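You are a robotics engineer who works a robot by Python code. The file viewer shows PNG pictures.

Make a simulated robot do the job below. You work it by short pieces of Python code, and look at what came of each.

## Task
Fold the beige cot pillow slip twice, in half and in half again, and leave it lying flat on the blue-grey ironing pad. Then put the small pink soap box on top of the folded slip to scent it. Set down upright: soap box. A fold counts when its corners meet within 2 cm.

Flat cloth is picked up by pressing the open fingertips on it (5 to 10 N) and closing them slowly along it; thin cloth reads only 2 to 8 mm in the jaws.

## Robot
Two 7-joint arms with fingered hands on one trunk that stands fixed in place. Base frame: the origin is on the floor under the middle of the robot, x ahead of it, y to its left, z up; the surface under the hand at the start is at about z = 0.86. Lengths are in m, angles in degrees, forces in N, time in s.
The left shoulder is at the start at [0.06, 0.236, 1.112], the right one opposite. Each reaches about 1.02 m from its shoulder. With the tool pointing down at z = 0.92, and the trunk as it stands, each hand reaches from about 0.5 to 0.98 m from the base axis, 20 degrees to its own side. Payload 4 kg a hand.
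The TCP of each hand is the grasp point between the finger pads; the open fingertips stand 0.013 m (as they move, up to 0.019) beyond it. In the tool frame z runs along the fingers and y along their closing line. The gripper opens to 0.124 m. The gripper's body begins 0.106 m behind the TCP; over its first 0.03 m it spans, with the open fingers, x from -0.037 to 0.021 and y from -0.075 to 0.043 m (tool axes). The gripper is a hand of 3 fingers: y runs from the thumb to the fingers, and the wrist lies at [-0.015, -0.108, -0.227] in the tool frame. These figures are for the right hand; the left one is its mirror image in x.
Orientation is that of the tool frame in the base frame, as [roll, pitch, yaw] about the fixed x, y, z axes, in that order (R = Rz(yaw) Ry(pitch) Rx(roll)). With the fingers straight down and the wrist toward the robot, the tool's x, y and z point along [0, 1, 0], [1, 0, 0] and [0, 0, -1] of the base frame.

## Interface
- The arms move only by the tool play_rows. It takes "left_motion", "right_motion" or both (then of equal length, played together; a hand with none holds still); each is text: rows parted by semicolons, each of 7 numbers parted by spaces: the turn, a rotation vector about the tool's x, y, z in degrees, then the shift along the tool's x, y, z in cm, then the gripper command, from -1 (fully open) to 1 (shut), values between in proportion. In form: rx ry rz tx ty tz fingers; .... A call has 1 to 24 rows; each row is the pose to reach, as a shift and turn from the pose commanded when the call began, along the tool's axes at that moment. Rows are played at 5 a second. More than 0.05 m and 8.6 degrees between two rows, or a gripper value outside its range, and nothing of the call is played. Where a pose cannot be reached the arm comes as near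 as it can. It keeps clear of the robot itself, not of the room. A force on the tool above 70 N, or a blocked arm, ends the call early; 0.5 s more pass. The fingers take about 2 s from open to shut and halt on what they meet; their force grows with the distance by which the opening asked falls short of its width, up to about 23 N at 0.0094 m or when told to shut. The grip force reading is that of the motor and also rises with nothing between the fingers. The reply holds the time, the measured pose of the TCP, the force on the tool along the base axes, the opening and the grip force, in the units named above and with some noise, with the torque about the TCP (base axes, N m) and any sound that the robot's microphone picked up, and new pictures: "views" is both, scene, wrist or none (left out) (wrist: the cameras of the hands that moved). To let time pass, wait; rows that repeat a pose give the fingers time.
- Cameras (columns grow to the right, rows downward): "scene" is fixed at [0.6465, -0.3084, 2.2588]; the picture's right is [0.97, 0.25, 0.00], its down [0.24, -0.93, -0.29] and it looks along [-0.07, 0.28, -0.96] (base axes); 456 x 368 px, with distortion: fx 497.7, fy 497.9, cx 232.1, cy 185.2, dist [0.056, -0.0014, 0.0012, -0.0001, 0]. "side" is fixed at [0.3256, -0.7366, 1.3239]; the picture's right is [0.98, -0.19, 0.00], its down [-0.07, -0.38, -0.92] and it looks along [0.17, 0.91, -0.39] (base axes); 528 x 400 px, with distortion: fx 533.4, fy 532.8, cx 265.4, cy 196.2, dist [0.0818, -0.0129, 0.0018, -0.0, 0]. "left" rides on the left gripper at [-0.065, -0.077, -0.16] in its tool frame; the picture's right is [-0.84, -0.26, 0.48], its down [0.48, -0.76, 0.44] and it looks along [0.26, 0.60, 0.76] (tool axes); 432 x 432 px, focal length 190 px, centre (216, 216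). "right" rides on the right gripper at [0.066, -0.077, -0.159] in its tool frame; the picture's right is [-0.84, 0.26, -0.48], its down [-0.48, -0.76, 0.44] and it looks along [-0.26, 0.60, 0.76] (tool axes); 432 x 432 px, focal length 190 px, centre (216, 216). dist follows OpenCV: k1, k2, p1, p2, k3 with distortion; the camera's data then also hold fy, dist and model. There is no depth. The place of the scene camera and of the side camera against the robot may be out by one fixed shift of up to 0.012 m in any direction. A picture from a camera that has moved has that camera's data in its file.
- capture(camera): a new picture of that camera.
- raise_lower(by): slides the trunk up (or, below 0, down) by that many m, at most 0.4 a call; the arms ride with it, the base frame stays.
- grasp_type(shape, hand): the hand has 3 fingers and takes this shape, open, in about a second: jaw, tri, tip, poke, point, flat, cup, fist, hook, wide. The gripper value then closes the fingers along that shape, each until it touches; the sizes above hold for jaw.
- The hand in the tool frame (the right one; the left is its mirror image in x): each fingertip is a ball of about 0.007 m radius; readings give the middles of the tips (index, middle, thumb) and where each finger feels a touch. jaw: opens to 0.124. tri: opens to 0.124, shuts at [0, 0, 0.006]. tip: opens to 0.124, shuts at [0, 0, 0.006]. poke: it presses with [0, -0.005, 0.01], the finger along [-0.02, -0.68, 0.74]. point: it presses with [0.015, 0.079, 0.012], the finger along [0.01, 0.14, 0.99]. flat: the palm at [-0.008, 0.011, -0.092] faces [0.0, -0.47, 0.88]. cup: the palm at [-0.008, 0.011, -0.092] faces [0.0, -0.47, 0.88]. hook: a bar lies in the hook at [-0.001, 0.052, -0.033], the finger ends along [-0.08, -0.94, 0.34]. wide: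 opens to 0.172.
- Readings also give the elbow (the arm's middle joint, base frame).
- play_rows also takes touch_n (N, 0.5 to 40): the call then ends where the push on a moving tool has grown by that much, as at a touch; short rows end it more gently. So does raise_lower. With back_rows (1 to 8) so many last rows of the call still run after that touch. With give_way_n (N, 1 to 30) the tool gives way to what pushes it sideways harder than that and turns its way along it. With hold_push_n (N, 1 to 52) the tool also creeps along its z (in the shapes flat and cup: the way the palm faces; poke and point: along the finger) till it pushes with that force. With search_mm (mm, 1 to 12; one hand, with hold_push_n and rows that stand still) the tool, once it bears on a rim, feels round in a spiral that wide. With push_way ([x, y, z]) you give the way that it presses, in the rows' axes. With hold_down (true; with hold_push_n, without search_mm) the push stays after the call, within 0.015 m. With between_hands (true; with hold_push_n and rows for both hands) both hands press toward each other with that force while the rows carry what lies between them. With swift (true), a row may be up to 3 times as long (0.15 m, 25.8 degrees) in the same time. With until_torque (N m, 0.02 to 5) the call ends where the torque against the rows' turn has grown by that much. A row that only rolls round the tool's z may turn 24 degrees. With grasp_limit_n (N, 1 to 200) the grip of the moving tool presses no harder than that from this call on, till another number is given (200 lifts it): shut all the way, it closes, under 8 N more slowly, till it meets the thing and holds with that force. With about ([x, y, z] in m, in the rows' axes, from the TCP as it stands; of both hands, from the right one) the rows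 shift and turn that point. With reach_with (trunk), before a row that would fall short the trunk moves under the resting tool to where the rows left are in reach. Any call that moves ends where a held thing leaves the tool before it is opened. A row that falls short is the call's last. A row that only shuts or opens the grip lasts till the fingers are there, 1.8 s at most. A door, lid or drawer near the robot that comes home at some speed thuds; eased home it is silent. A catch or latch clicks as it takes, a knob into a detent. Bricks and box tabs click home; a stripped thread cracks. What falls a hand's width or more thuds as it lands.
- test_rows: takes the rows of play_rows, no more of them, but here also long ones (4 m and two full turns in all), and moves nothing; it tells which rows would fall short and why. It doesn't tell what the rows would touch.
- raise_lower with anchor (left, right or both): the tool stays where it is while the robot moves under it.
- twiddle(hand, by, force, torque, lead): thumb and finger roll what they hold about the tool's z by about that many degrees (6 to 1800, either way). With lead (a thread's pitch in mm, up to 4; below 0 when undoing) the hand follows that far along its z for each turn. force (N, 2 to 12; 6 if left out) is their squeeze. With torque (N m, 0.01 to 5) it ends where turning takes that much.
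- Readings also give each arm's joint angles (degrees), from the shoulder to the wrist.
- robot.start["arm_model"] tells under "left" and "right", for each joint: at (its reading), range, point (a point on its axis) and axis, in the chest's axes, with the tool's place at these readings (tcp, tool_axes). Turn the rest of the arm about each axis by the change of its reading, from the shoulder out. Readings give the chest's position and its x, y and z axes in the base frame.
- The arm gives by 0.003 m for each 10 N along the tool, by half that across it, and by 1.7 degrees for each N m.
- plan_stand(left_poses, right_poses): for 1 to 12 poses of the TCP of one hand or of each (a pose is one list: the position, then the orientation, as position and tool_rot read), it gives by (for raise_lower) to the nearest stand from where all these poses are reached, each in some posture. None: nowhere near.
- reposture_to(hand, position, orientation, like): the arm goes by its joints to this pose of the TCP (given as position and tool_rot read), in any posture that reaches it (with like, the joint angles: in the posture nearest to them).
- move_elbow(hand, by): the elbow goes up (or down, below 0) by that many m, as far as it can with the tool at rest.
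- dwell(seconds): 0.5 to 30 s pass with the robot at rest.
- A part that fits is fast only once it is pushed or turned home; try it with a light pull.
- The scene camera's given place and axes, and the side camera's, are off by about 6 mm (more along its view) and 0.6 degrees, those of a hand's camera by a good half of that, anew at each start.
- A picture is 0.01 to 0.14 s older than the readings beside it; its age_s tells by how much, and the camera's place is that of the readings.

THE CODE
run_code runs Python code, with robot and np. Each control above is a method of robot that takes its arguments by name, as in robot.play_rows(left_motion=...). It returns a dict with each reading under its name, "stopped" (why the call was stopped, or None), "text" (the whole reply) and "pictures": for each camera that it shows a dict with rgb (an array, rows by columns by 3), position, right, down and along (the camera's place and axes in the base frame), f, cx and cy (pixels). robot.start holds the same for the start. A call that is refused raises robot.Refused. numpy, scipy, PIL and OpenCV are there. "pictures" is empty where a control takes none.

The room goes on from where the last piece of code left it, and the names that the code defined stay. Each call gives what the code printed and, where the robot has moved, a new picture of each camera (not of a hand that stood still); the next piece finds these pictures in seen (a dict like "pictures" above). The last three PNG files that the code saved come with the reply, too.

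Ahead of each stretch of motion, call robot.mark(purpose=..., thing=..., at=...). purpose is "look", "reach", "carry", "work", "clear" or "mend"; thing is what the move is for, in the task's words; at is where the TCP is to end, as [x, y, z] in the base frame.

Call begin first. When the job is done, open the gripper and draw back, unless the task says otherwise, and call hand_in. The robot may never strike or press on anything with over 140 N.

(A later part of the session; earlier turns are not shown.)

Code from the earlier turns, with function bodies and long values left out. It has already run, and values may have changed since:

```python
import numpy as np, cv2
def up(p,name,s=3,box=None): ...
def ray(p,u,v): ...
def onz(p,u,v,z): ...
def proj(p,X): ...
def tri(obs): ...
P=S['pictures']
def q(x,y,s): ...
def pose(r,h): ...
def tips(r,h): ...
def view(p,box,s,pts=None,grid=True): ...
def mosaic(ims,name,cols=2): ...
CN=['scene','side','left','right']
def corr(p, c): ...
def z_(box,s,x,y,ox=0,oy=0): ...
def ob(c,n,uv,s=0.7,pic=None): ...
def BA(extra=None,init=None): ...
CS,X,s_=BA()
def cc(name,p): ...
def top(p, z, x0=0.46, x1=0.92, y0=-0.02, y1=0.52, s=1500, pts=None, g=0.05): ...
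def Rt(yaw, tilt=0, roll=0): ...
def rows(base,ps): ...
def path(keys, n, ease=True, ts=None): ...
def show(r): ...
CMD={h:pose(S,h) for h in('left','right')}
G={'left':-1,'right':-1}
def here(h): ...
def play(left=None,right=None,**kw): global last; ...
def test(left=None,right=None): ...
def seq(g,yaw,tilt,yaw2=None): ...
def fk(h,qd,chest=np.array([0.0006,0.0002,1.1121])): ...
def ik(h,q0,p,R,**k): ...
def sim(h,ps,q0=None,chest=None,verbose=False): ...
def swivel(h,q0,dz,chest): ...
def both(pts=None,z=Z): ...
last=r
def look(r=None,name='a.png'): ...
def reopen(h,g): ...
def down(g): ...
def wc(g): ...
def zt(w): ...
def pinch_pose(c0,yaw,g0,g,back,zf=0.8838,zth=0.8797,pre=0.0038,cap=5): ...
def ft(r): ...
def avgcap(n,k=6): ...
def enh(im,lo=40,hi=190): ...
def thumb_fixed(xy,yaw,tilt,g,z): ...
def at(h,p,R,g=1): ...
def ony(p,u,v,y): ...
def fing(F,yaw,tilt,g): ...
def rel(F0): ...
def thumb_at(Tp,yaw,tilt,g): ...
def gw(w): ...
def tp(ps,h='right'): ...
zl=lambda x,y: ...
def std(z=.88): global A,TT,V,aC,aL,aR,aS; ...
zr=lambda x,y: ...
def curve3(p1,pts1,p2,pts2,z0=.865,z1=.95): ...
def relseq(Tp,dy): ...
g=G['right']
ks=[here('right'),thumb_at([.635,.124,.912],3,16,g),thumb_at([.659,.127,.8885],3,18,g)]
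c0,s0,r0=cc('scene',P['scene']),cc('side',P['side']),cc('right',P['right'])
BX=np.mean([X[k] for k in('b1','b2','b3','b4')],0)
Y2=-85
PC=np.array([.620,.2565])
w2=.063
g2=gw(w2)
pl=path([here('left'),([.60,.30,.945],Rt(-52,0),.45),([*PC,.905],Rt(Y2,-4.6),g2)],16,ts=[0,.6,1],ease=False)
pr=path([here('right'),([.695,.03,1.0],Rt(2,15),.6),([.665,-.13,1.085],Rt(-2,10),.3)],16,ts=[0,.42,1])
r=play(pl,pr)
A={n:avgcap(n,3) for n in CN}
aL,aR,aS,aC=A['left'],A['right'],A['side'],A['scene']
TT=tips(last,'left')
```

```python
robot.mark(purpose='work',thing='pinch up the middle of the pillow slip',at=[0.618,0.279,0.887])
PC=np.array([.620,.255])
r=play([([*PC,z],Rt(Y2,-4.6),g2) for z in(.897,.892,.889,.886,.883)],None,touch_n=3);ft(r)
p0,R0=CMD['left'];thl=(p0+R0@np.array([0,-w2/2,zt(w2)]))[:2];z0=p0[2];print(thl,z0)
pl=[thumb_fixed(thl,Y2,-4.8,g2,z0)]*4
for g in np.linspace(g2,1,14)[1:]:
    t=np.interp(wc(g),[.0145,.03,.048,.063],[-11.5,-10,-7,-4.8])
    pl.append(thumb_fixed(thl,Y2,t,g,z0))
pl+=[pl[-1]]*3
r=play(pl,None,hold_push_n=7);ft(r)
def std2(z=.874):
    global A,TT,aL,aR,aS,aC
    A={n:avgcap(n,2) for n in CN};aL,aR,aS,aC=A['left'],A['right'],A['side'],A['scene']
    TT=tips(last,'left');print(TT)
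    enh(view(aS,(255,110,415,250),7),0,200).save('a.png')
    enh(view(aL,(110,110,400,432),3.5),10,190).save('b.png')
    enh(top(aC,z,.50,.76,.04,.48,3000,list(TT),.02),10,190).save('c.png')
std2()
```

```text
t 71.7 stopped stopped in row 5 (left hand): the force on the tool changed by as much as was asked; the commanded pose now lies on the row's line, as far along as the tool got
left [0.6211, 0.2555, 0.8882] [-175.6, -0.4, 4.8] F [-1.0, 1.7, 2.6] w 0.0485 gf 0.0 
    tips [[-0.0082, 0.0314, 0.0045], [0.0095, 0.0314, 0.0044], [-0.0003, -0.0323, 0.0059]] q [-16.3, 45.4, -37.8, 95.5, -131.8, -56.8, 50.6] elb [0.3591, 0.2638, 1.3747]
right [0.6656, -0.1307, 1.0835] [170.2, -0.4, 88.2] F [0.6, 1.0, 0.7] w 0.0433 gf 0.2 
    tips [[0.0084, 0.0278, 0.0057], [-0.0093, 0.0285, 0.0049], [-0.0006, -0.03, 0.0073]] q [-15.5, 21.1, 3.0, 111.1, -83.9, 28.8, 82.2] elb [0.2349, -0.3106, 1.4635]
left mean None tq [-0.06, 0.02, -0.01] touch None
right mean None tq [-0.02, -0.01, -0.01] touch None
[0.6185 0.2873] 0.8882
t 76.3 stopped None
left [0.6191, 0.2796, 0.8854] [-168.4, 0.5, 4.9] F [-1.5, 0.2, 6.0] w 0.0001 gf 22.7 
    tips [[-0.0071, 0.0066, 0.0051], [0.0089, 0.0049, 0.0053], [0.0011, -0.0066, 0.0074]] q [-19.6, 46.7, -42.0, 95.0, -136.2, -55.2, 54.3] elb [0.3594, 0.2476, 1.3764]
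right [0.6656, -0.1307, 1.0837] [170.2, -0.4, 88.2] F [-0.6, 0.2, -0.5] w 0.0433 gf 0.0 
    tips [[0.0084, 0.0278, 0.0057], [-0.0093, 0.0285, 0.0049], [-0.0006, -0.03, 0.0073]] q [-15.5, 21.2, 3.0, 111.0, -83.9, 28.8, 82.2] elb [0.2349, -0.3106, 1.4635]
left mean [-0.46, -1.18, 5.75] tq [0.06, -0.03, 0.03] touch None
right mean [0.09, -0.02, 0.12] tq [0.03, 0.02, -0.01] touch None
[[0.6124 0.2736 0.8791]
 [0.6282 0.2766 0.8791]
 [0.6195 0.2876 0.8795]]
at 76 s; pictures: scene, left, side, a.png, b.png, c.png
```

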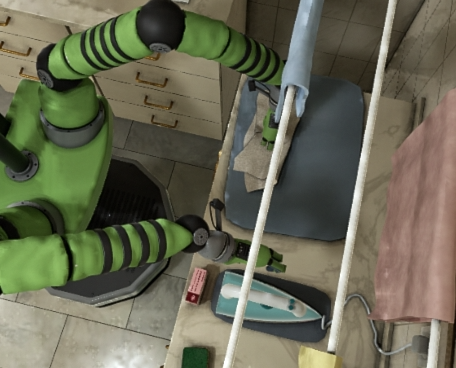

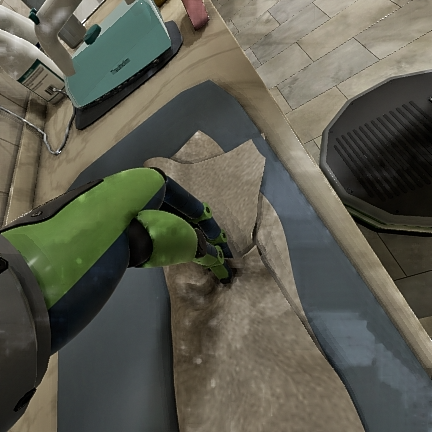

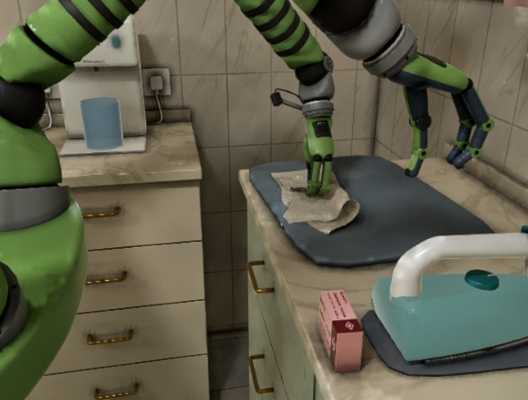

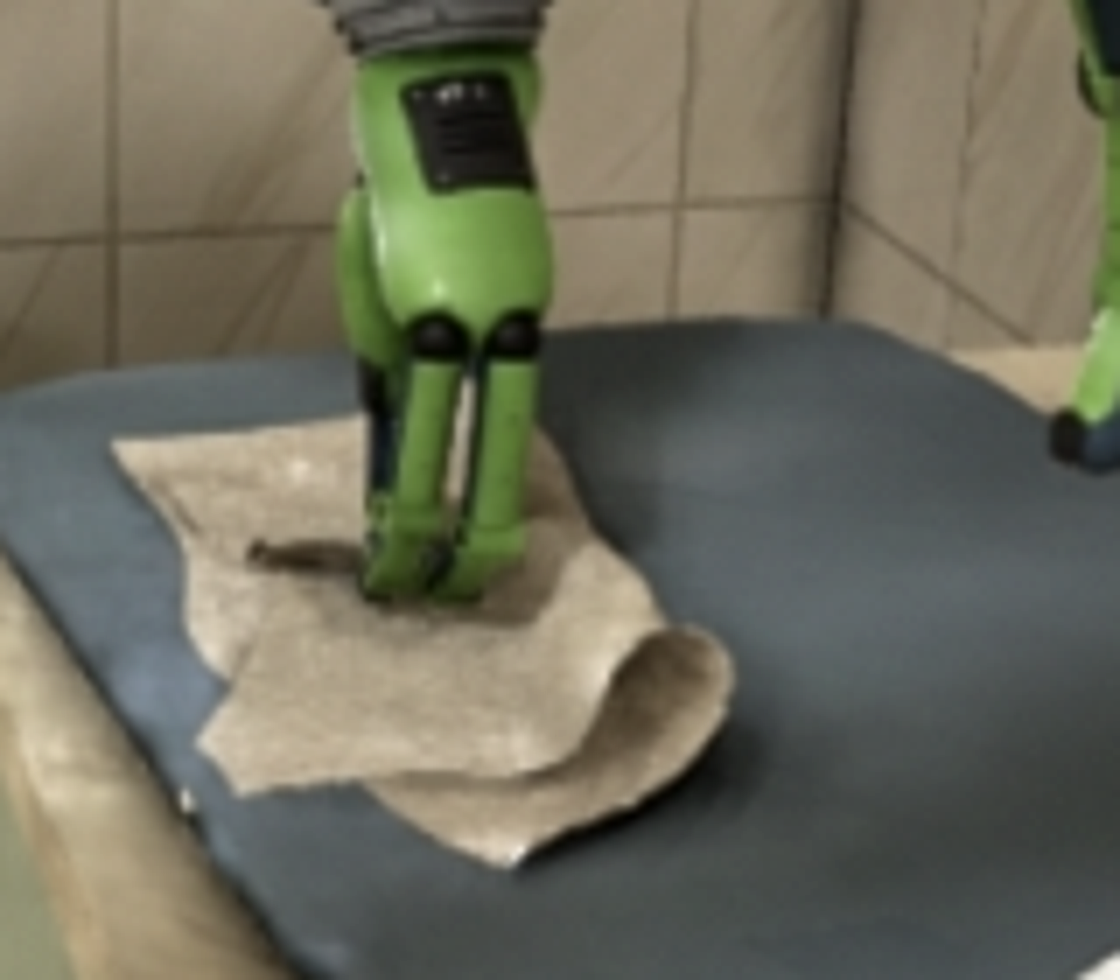

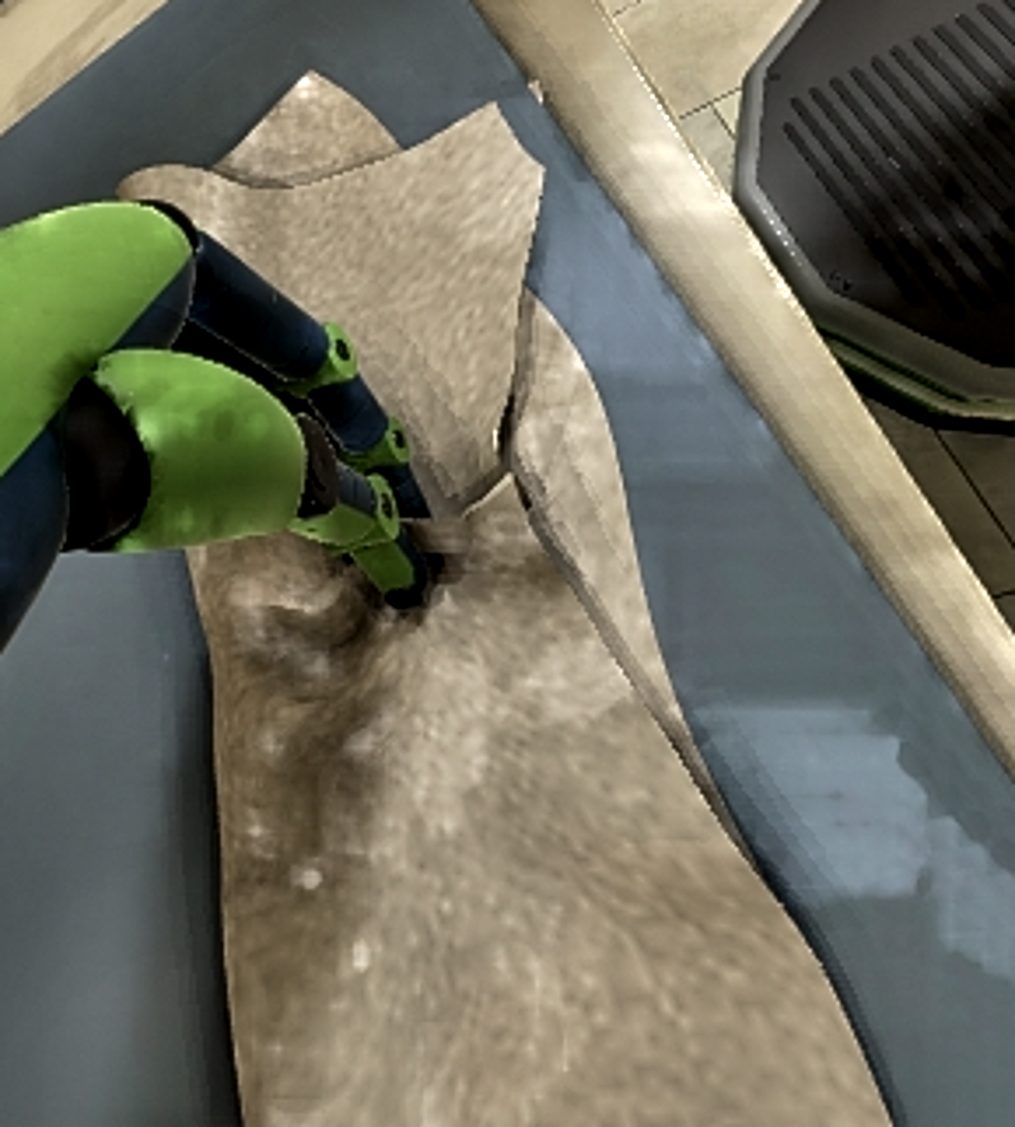

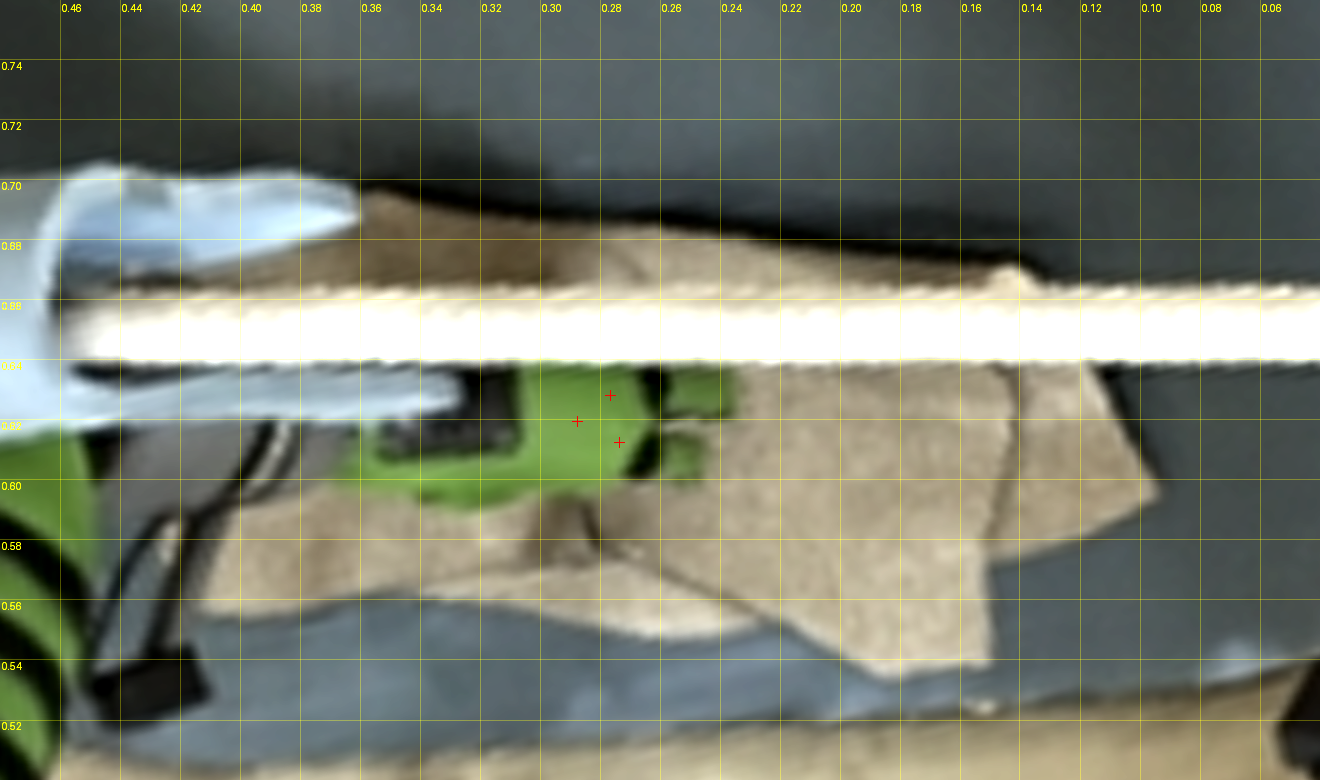

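```python
A={n:avgcap(n,4) for n in CN};aL,aR,aS,aC=A['left'],A['right'],A['side'],A['scene']
enh(view(aL,(205,120,305,280),7),10,190).save('a.png')
enh(view(aS,(270,175,370,245),12),0,200).save('b.png')
mosaic([enh(top(aL,.872,.50,.72,.08,.33,2700,list(TT),.02),10,190),enh(top(aR,.872,.50,.72,.08,.33,2700,list(TT),.02),10,190)],'c.png')
```

```text
at 76 s; pictures: a.png, b.png, c.png
```

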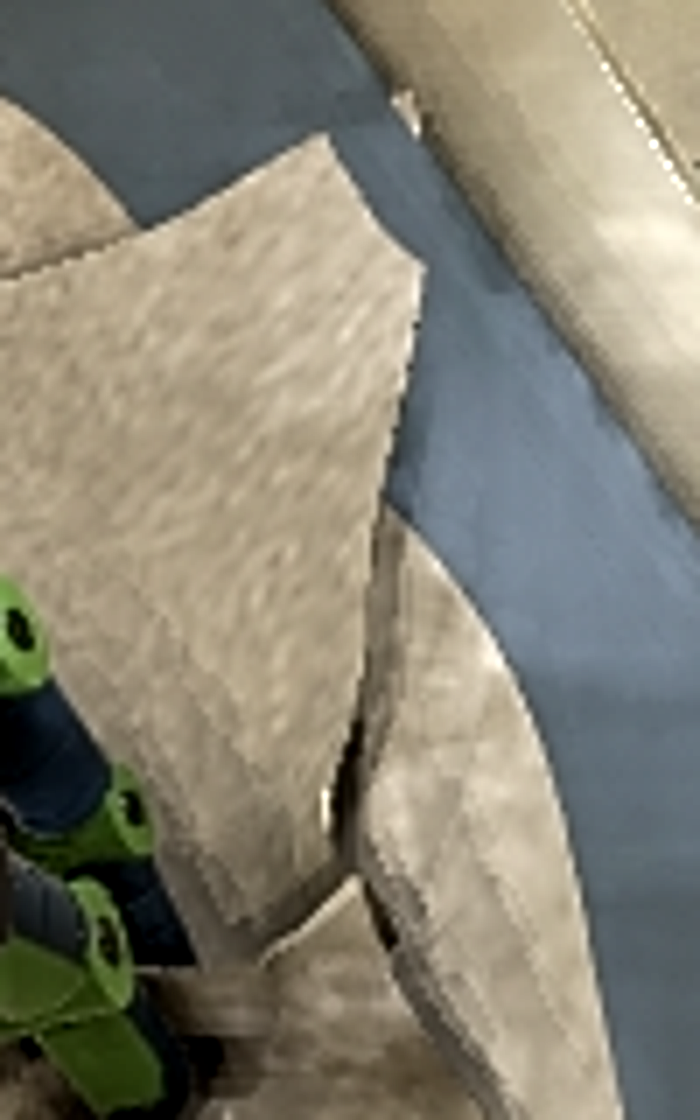

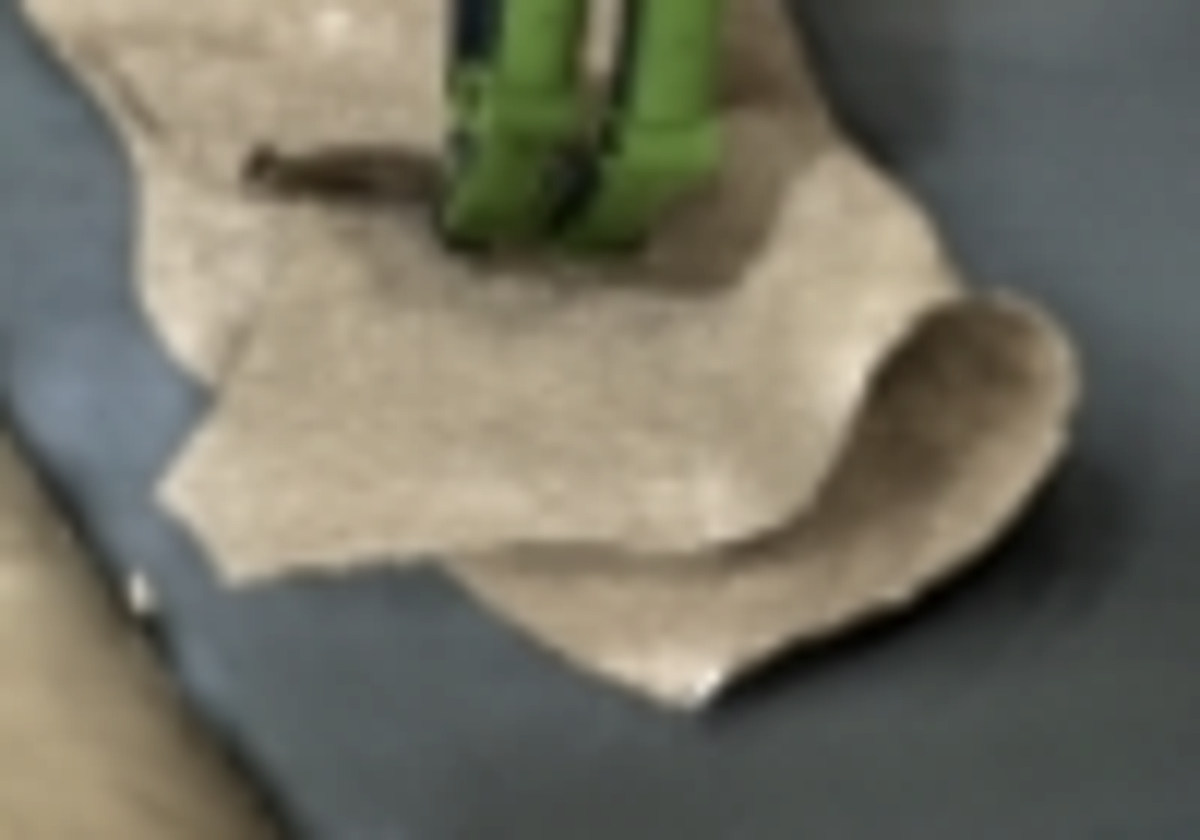

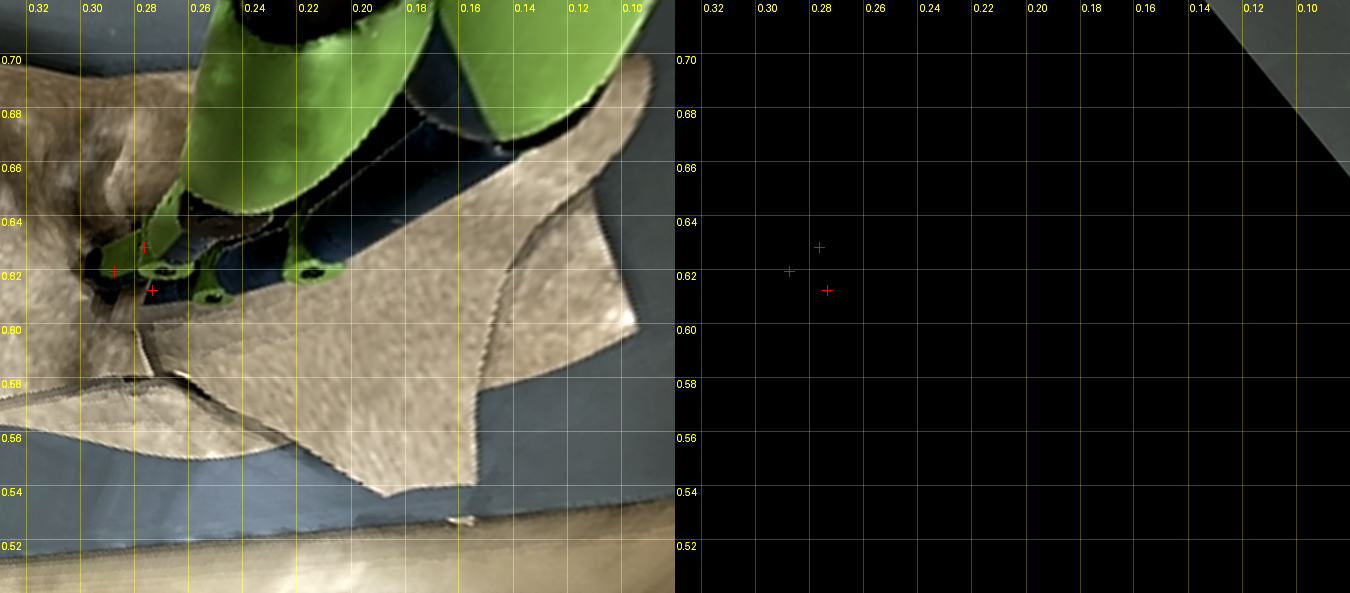

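```python
import inspect
std2(0.875)
print(CMD, G)
```

```text
[[0.6124 0.2736 0.8791]
 [0.6282 0.2766 0.8791]
 [0.6195 0.2876 0.8795]]
{'left': (array([0.6191, 0.2796, 0.8854]), array([[ 0.9963,  0.0819, -0.0257],
       [ 0.0854, -0.9761,  0.1996],
       [-0.0087, -0.2011, -0.9795]])), 'right': (array([ 0.665, -0.13 ,  1.085]), array([[ 0.0349,  0.9842,  0.1735],
       [ 0.9994, -0.0344, -0.0061],
       [ 0.    ,  0.1736, -0.9848]]))} {'left': np.float64(1.0), 'right': 0.3}
at 76 s; pictures: a.png, b.png, c.png
```

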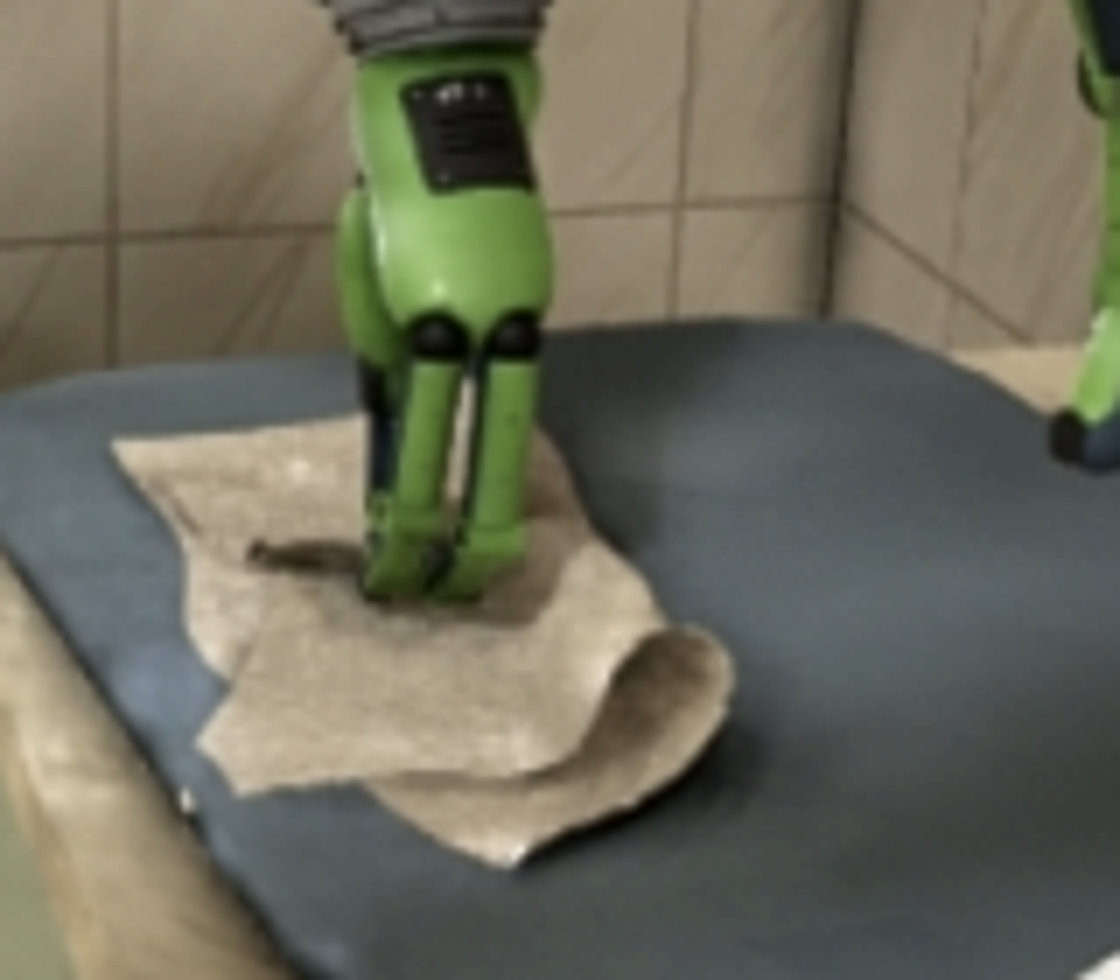

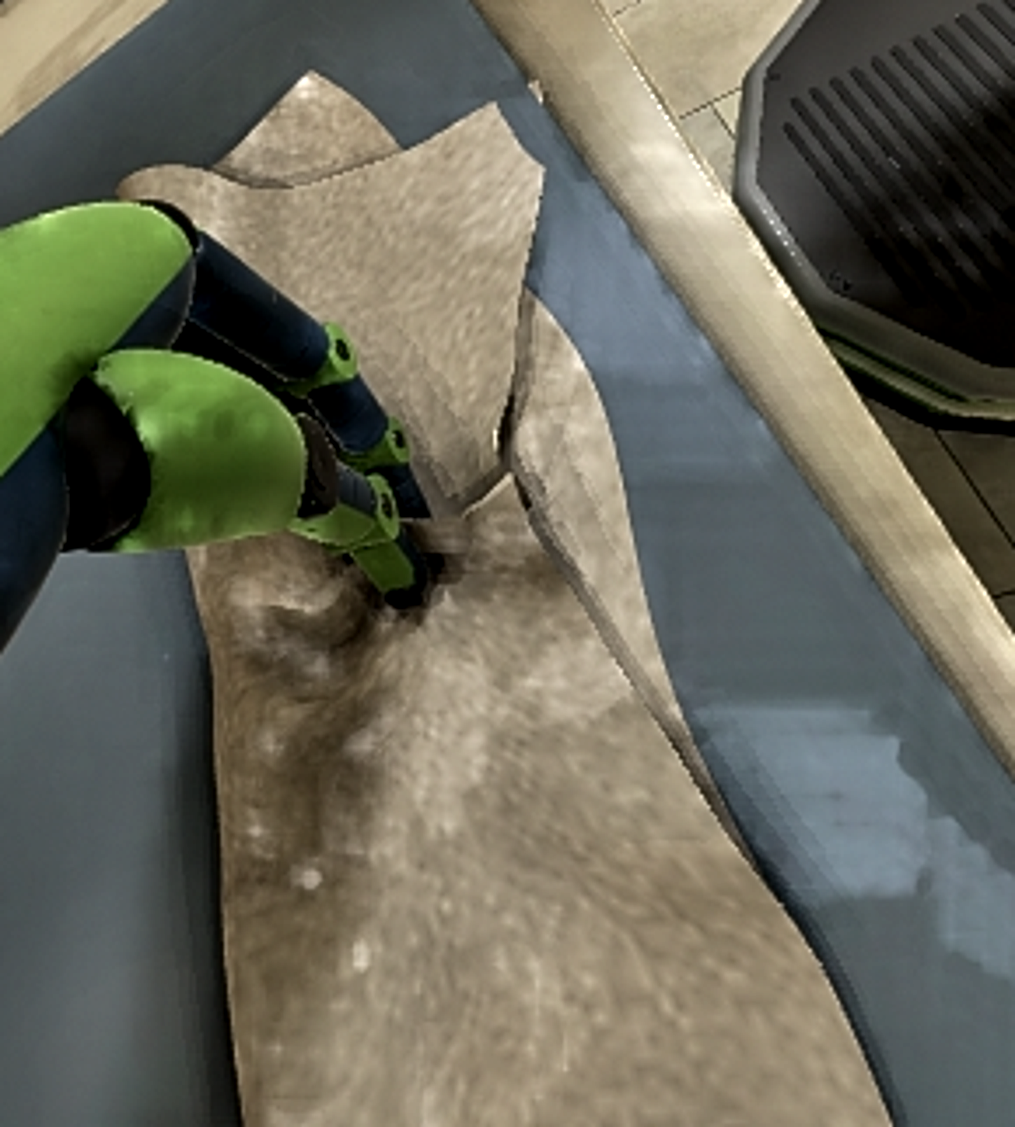

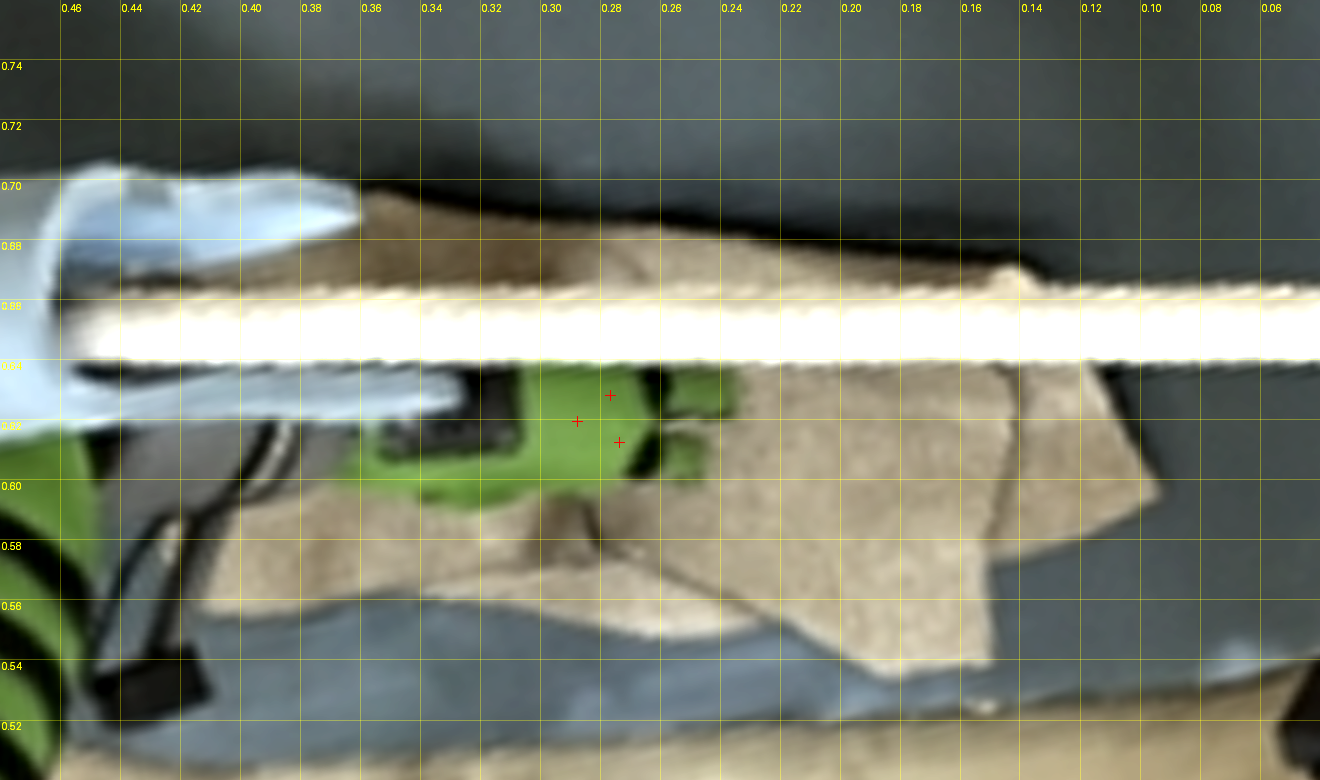

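```python
ws=np.linspace(.0145,.064,15)[1:]
ps=[]
for w in ws:
    tl=np.interp(w,[.0145,.03,.048,.063],[-11.5,-10,-7,-4.8])
    R=Rt(Y2,tl); fz=(R@np.array([0,w/2,.005]))[2]
    ps.append(thumb_fixed((0.6192,0.2875),Y2,tl,gw(w),0.8791-fz))
for p in ps[::3]+[ps[-1]]: print(np.round(p[0],4),tp(p,'left').round(4).tolist())
robot.mark(purpose='mend',thing='pillow slip',at=list(map(float,ps[-1][0])))
play(left=ps+[ps[-1]])
std2(0.875)
```

```text
[0.6201 0.2773 0.8858] [[0.6128, 0.2688, 0.8791], [0.6297, 0.2703, 0.8791], [0.6192, 0.2875, 0.8806]]
[0.6205 0.2722 0.8865] [[0.6137, 0.2583, 0.8791], [0.6307, 0.2598, 0.8791], [0.6192, 0.2875, 0.8819]]
[0.621  0.2671 0.8869] [[0.6146, 0.2478, 0.8791], [0.6316, 0.2493, 0.8791], [0.6192, 0.2875, 0.8826]]
[0.6214 0.262  0.887 ] [[0.6156, 0.2372, 0.8791], [0.6325, 0.2387, 0.8791], [0.6192, 0.2875, 0.8828]]
[0.6219 0.2569 0.8868] [[0.6165, 0.2266, 0.8791], [0.6334, 0.2281, 0.8791], [0.6192, 0.2875, 0.8827]]
[0.622  0.2552 0.8868] [[0.6168, 0.2231, 0.8791], [0.6337, 0.2246, 0.8791], [0.6192, 0.2875, 0.8828]]
t 79.9 stopped None
left [0.6231, 0.2553, 0.8903] [-175.6, -0.1, 5.1] F [1.5, 2.0, 6.2] w 0.0503 gf 0.0 
    tips [[-0.0082, 0.0352, 0.0046], [0.0084, 0.032, 0.0059], [-0.0002, -0.0322, 0.0071]] q [-16.3, 45.6, -38.1, 95.2, -131.5, -57.1, 50.7] elb [0.3599, 0.2637, 1.3727]
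right [0.6657, -0.1308, 1.0836] [170.2, -0.4, 88.2] F [0.2, -0.2, -0.8] w 0.0433 gf 0.0 
    tips [[0.0084, 0.0278, 0.0057], [-0.0093, 0.0285, 0.0049], [-0.0006, -0.03, 0.0073]] q [-15.5, 21.2, 3.0, 111.0, -83.9, 28.8, 82.2] elb [0.2349, -0.3106, 1.4635]
[[0.618  0.22   0.883 ]
 [0.6343 0.2247 0.882 ]
 [0.62   0.2878 0.8857]]
at 80 s; pictures: scene, left, side, a.png, b.png, c.png
```

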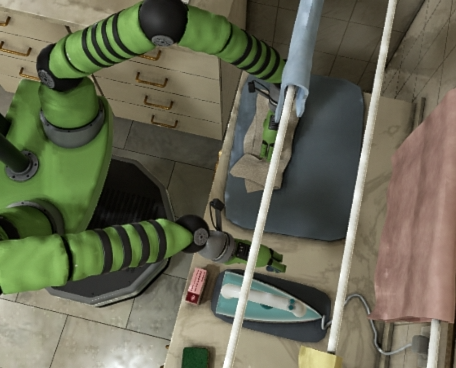

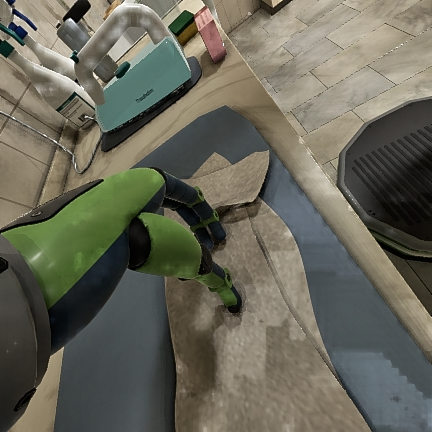

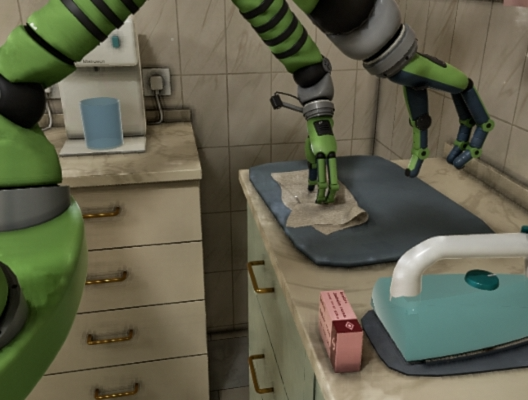

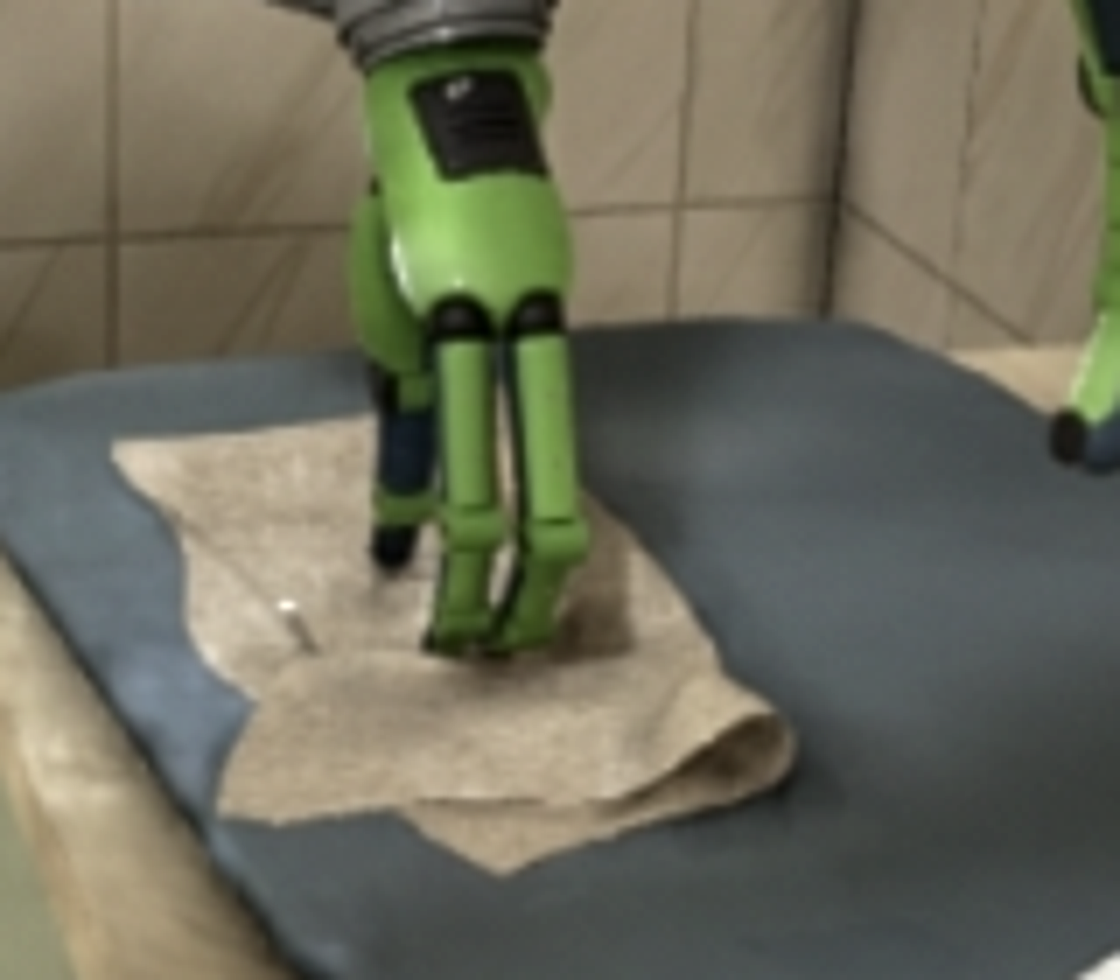

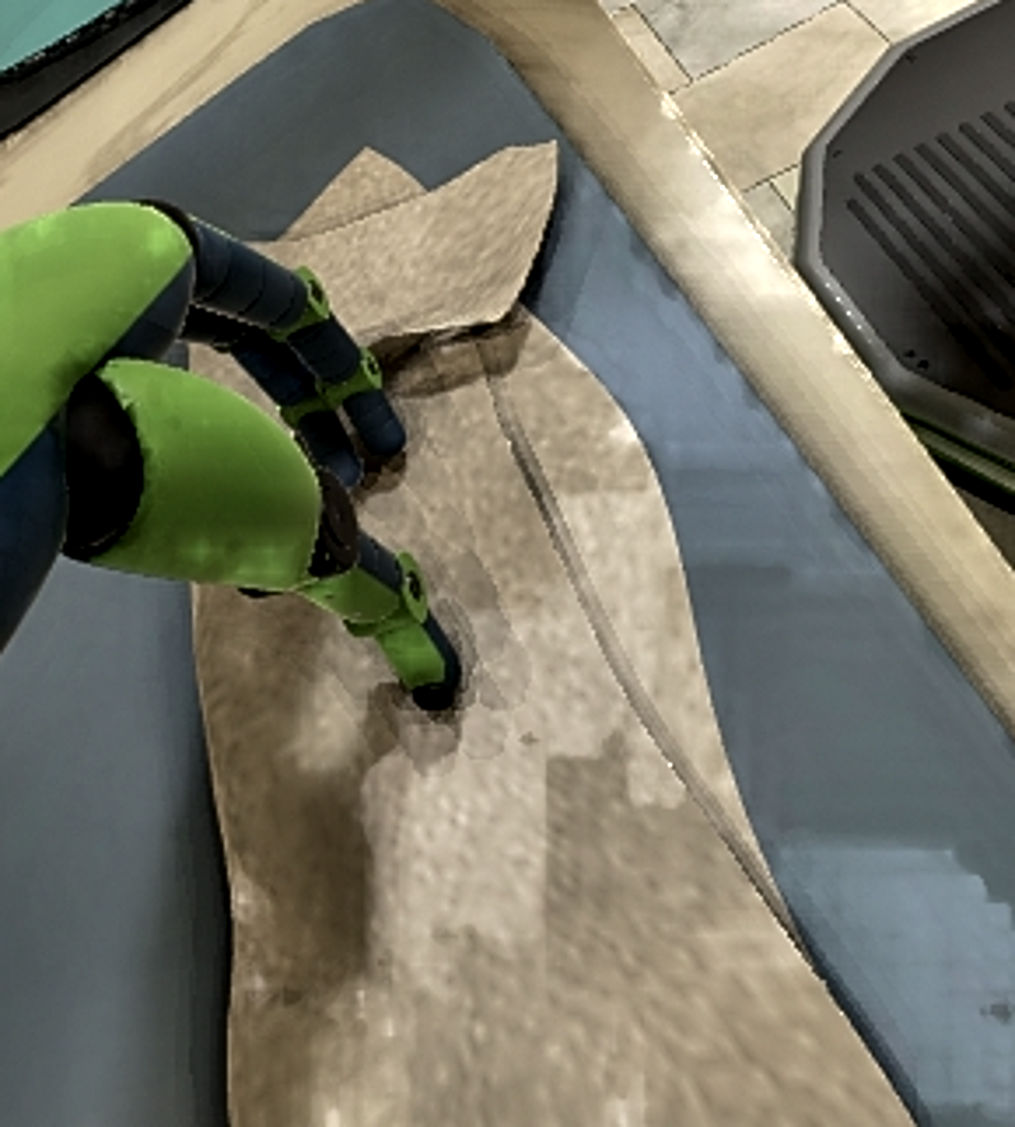

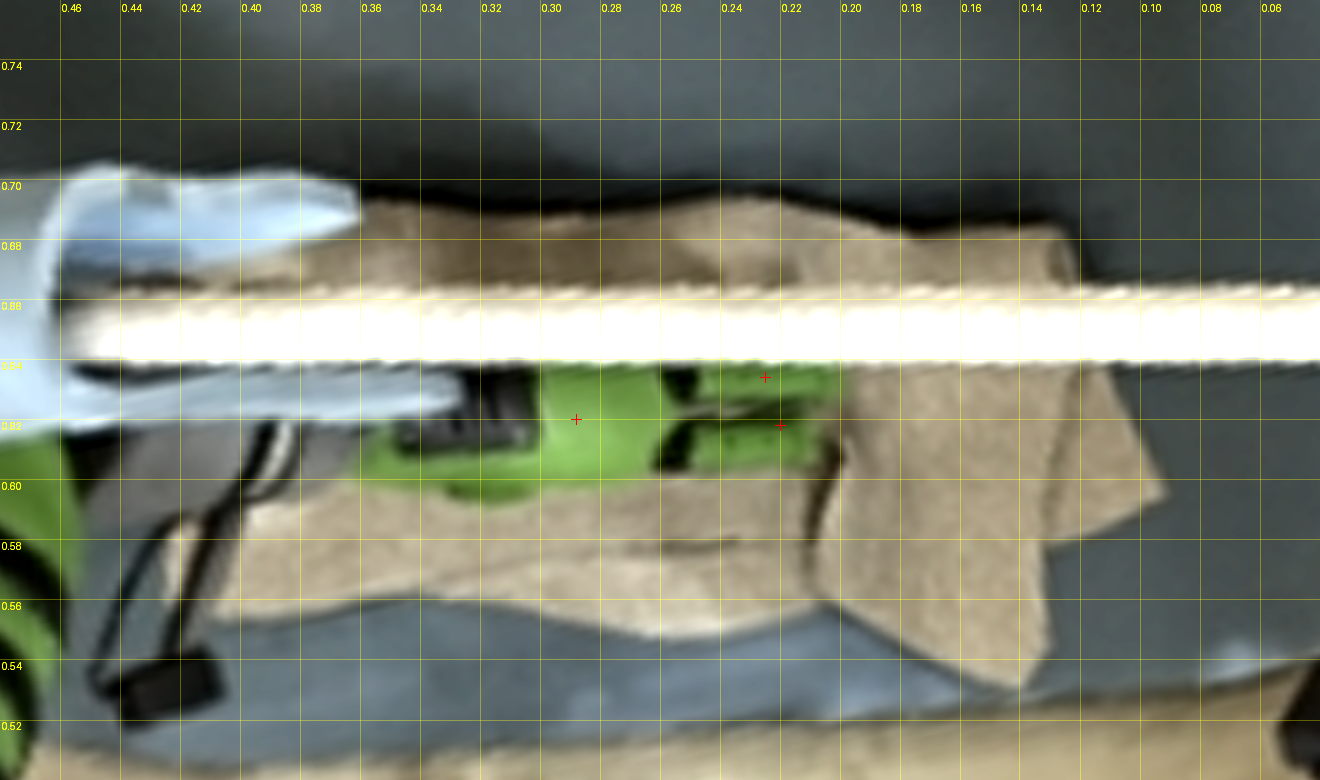

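```python
g=gw(.056)
T0=np.array([.590,.152,.889])
k0=here('right')
k1=thumb_at([.600,.085,.975],-3,6,g)
k2=thumb_at([.591,.148,.912],-4,4,g)
k3=thumb_at(T0,-4,4,g)
psA=path([k0,k1,k2,k3],14)
test(right=psA)
o=sim('right',psA)
print(np.round(o[-1][0]),o[-1][1].round(3),o[-1][2].round(3))
print(tp(k3).round(4))
import itertools
print(max(np.linalg.norm(a[0]-b[0]) for a,b in zip([k0]+psA,psA)))
enh(top(aL,.876,.50,.74,.04,.32,3500,[T0],.02),10,190).save('a.png')
enh(top(aS,.876,.50,.74,.04,.32,3500,[T0],.02),10,190).save('b.png')
enh(top(aC,.876,.50,.74,.04,.32,3500,[T0],.02),10,190).save('c.png')
```

```text
every row is in reach
right fingertips at the last pose, as now bent (base frame): [[0.646, 0.158, 0.895], [0.645, 0.141, 0.896], [0.588, 0.154, 0.889]]
[-35.  57.   6.  96. -90.  45. 112.] [ 0.348 -0.105  1.355] [0.493 0.143 1.117]
[[0.6461 0.1561 0.8949]
 [0.645  0.1391 0.8949]
 [0.59   0.152  0.889 ]]
0.033170527637395524
at 80 s; pictures: scene, side, a.png, b.png, c.png
```

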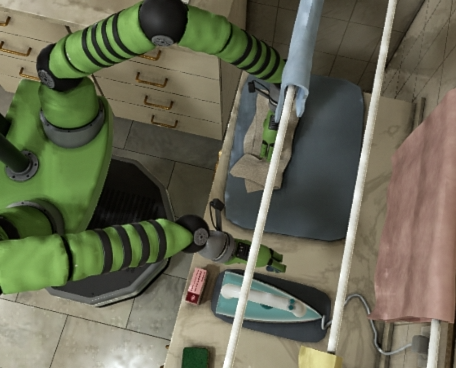

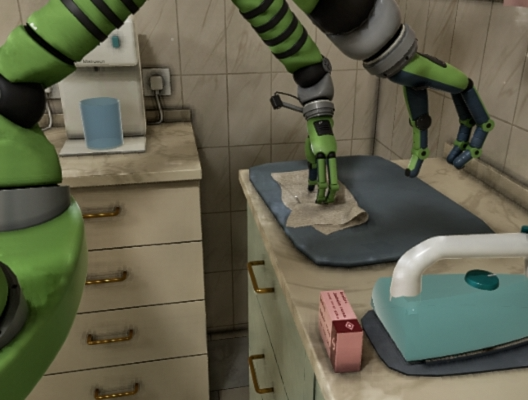

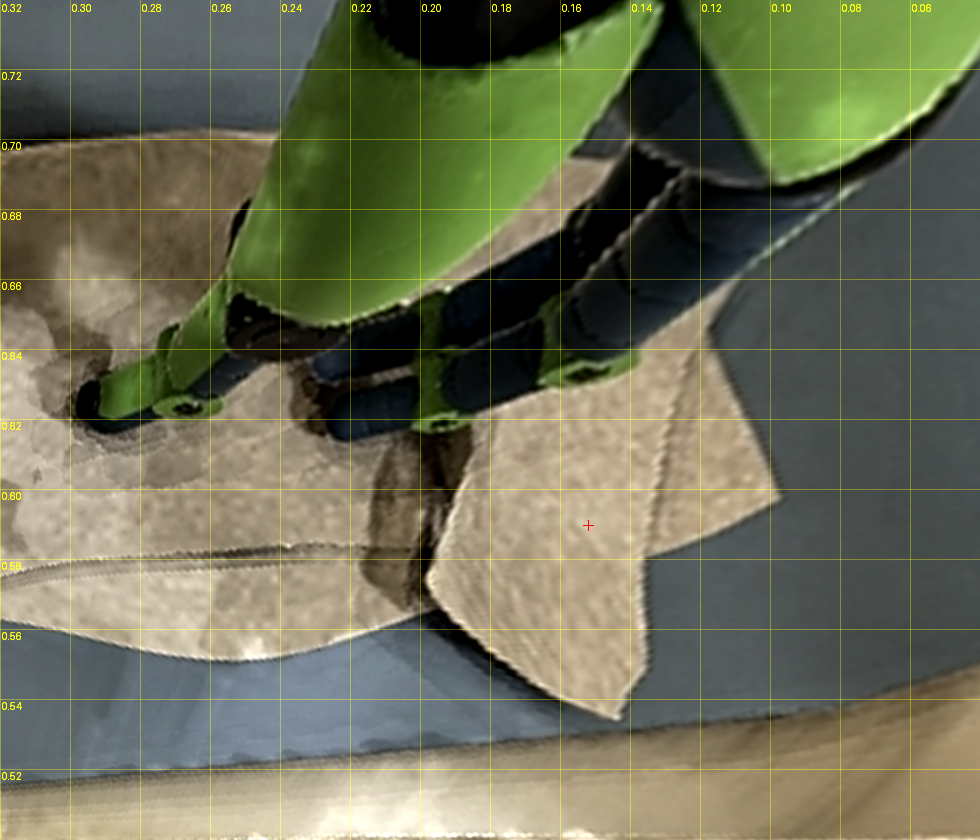

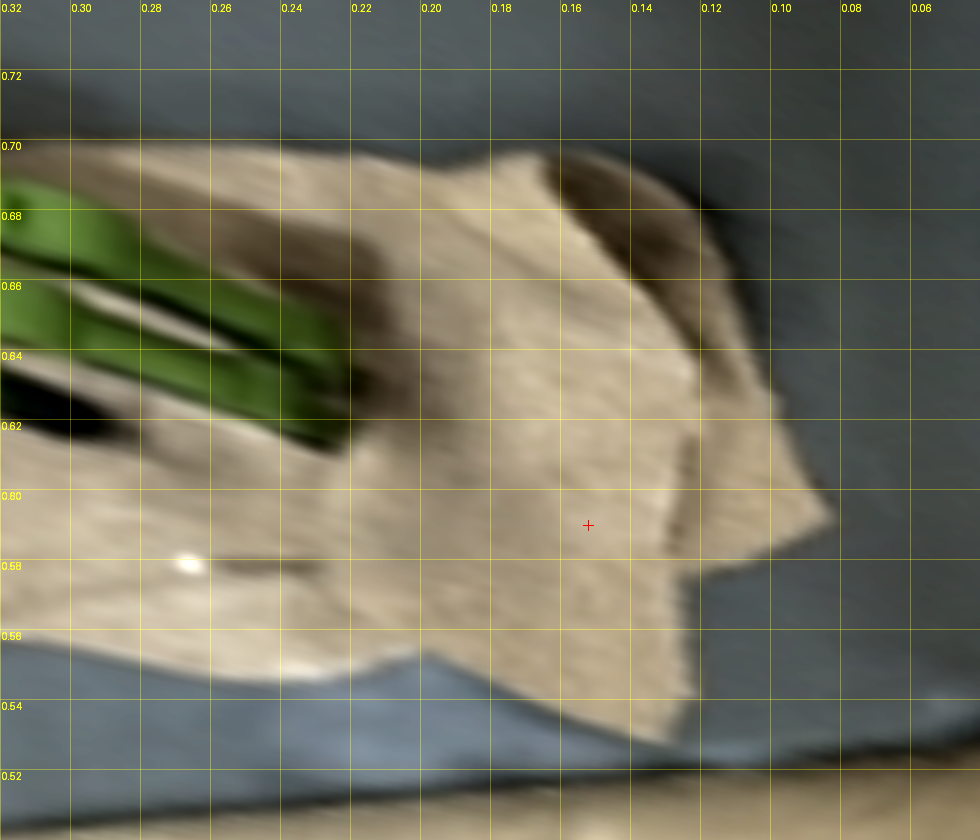

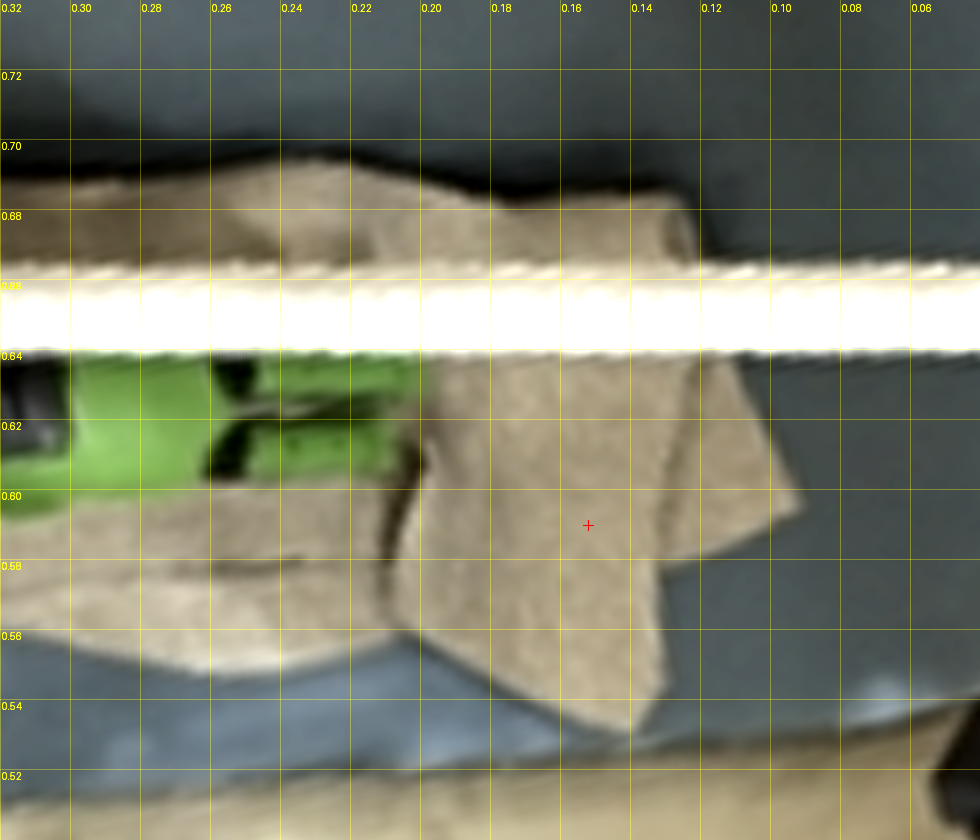

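```python
robot.mark(purpose='mend',thing='pillow slip',at=list(map(float,k3[0])))
play(right=psA)
print(tips(last,'right'))
C0=np.array([.68,.213])
def arcp(a,z=.889):
    v=T0[:2]-C0;c,s=np.cos(np.radians(a)),np.sin(np.radians(a))
    return np.r_[C0+np.array([c*v[0]-s*v[1],s*v[0]+c*v[1]]),z]
print(arcp(27))
look_=None
A={n:avgcap(n,2) for n in CN};aL,aR,aS,aC=A['left'],A['right'],A['side'],A['scene']
enh(view(aS,(255,110,415,250),7),0,200).save('a.png')
mosaic([enh(view(aL,(110,100,372,380),2.6),10,190),enh(view(aR,(60,100,322,380),2.6),10,170)],'b.png')
```

```text
t 83.2 stopped None
left [0.6213, 0.2549, 0.8884] [-175.6, -0.1, 5.3] F [0.6, -1.9, 6.0] w 0.0492 gf 0.0 
    tips [[-0.0083, 0.0314, 0.0052], [0.0084, 0.032, 0.0059], [-0.0002, -0.0322, 0.0071]] q [-16.6, 45.6, -38.1, 95.3, -131.5, -57.0, 50.9] elb [0.3551, 0.2619, 1.3741]
right [0.6164, 0.1525, 0.8991] [175.9, -0.4, 86.1] F [0.3, -0.4, -1.2] w 0.0421 gf 0.1 
    tips [[0.0084, 0.0278, 0.0057], [-0.0093, 0.0288, 0.0049], [0.0002, -0.0289, 0.0076]] q [-36.0, 56.4, 5.1, 96.2, -89.4, 43.7, 112.6] elb [0.3433, -0.1021, 1.3595]
[[0.645  0.159  0.8955]
 [0.6448 0.1413 0.8962]
 [0.5882 0.1547 0.8895]]
[0.6275 0.1178 0.889 ]
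at 83 s; pictures: scene, right, side, a.png, b.png
```

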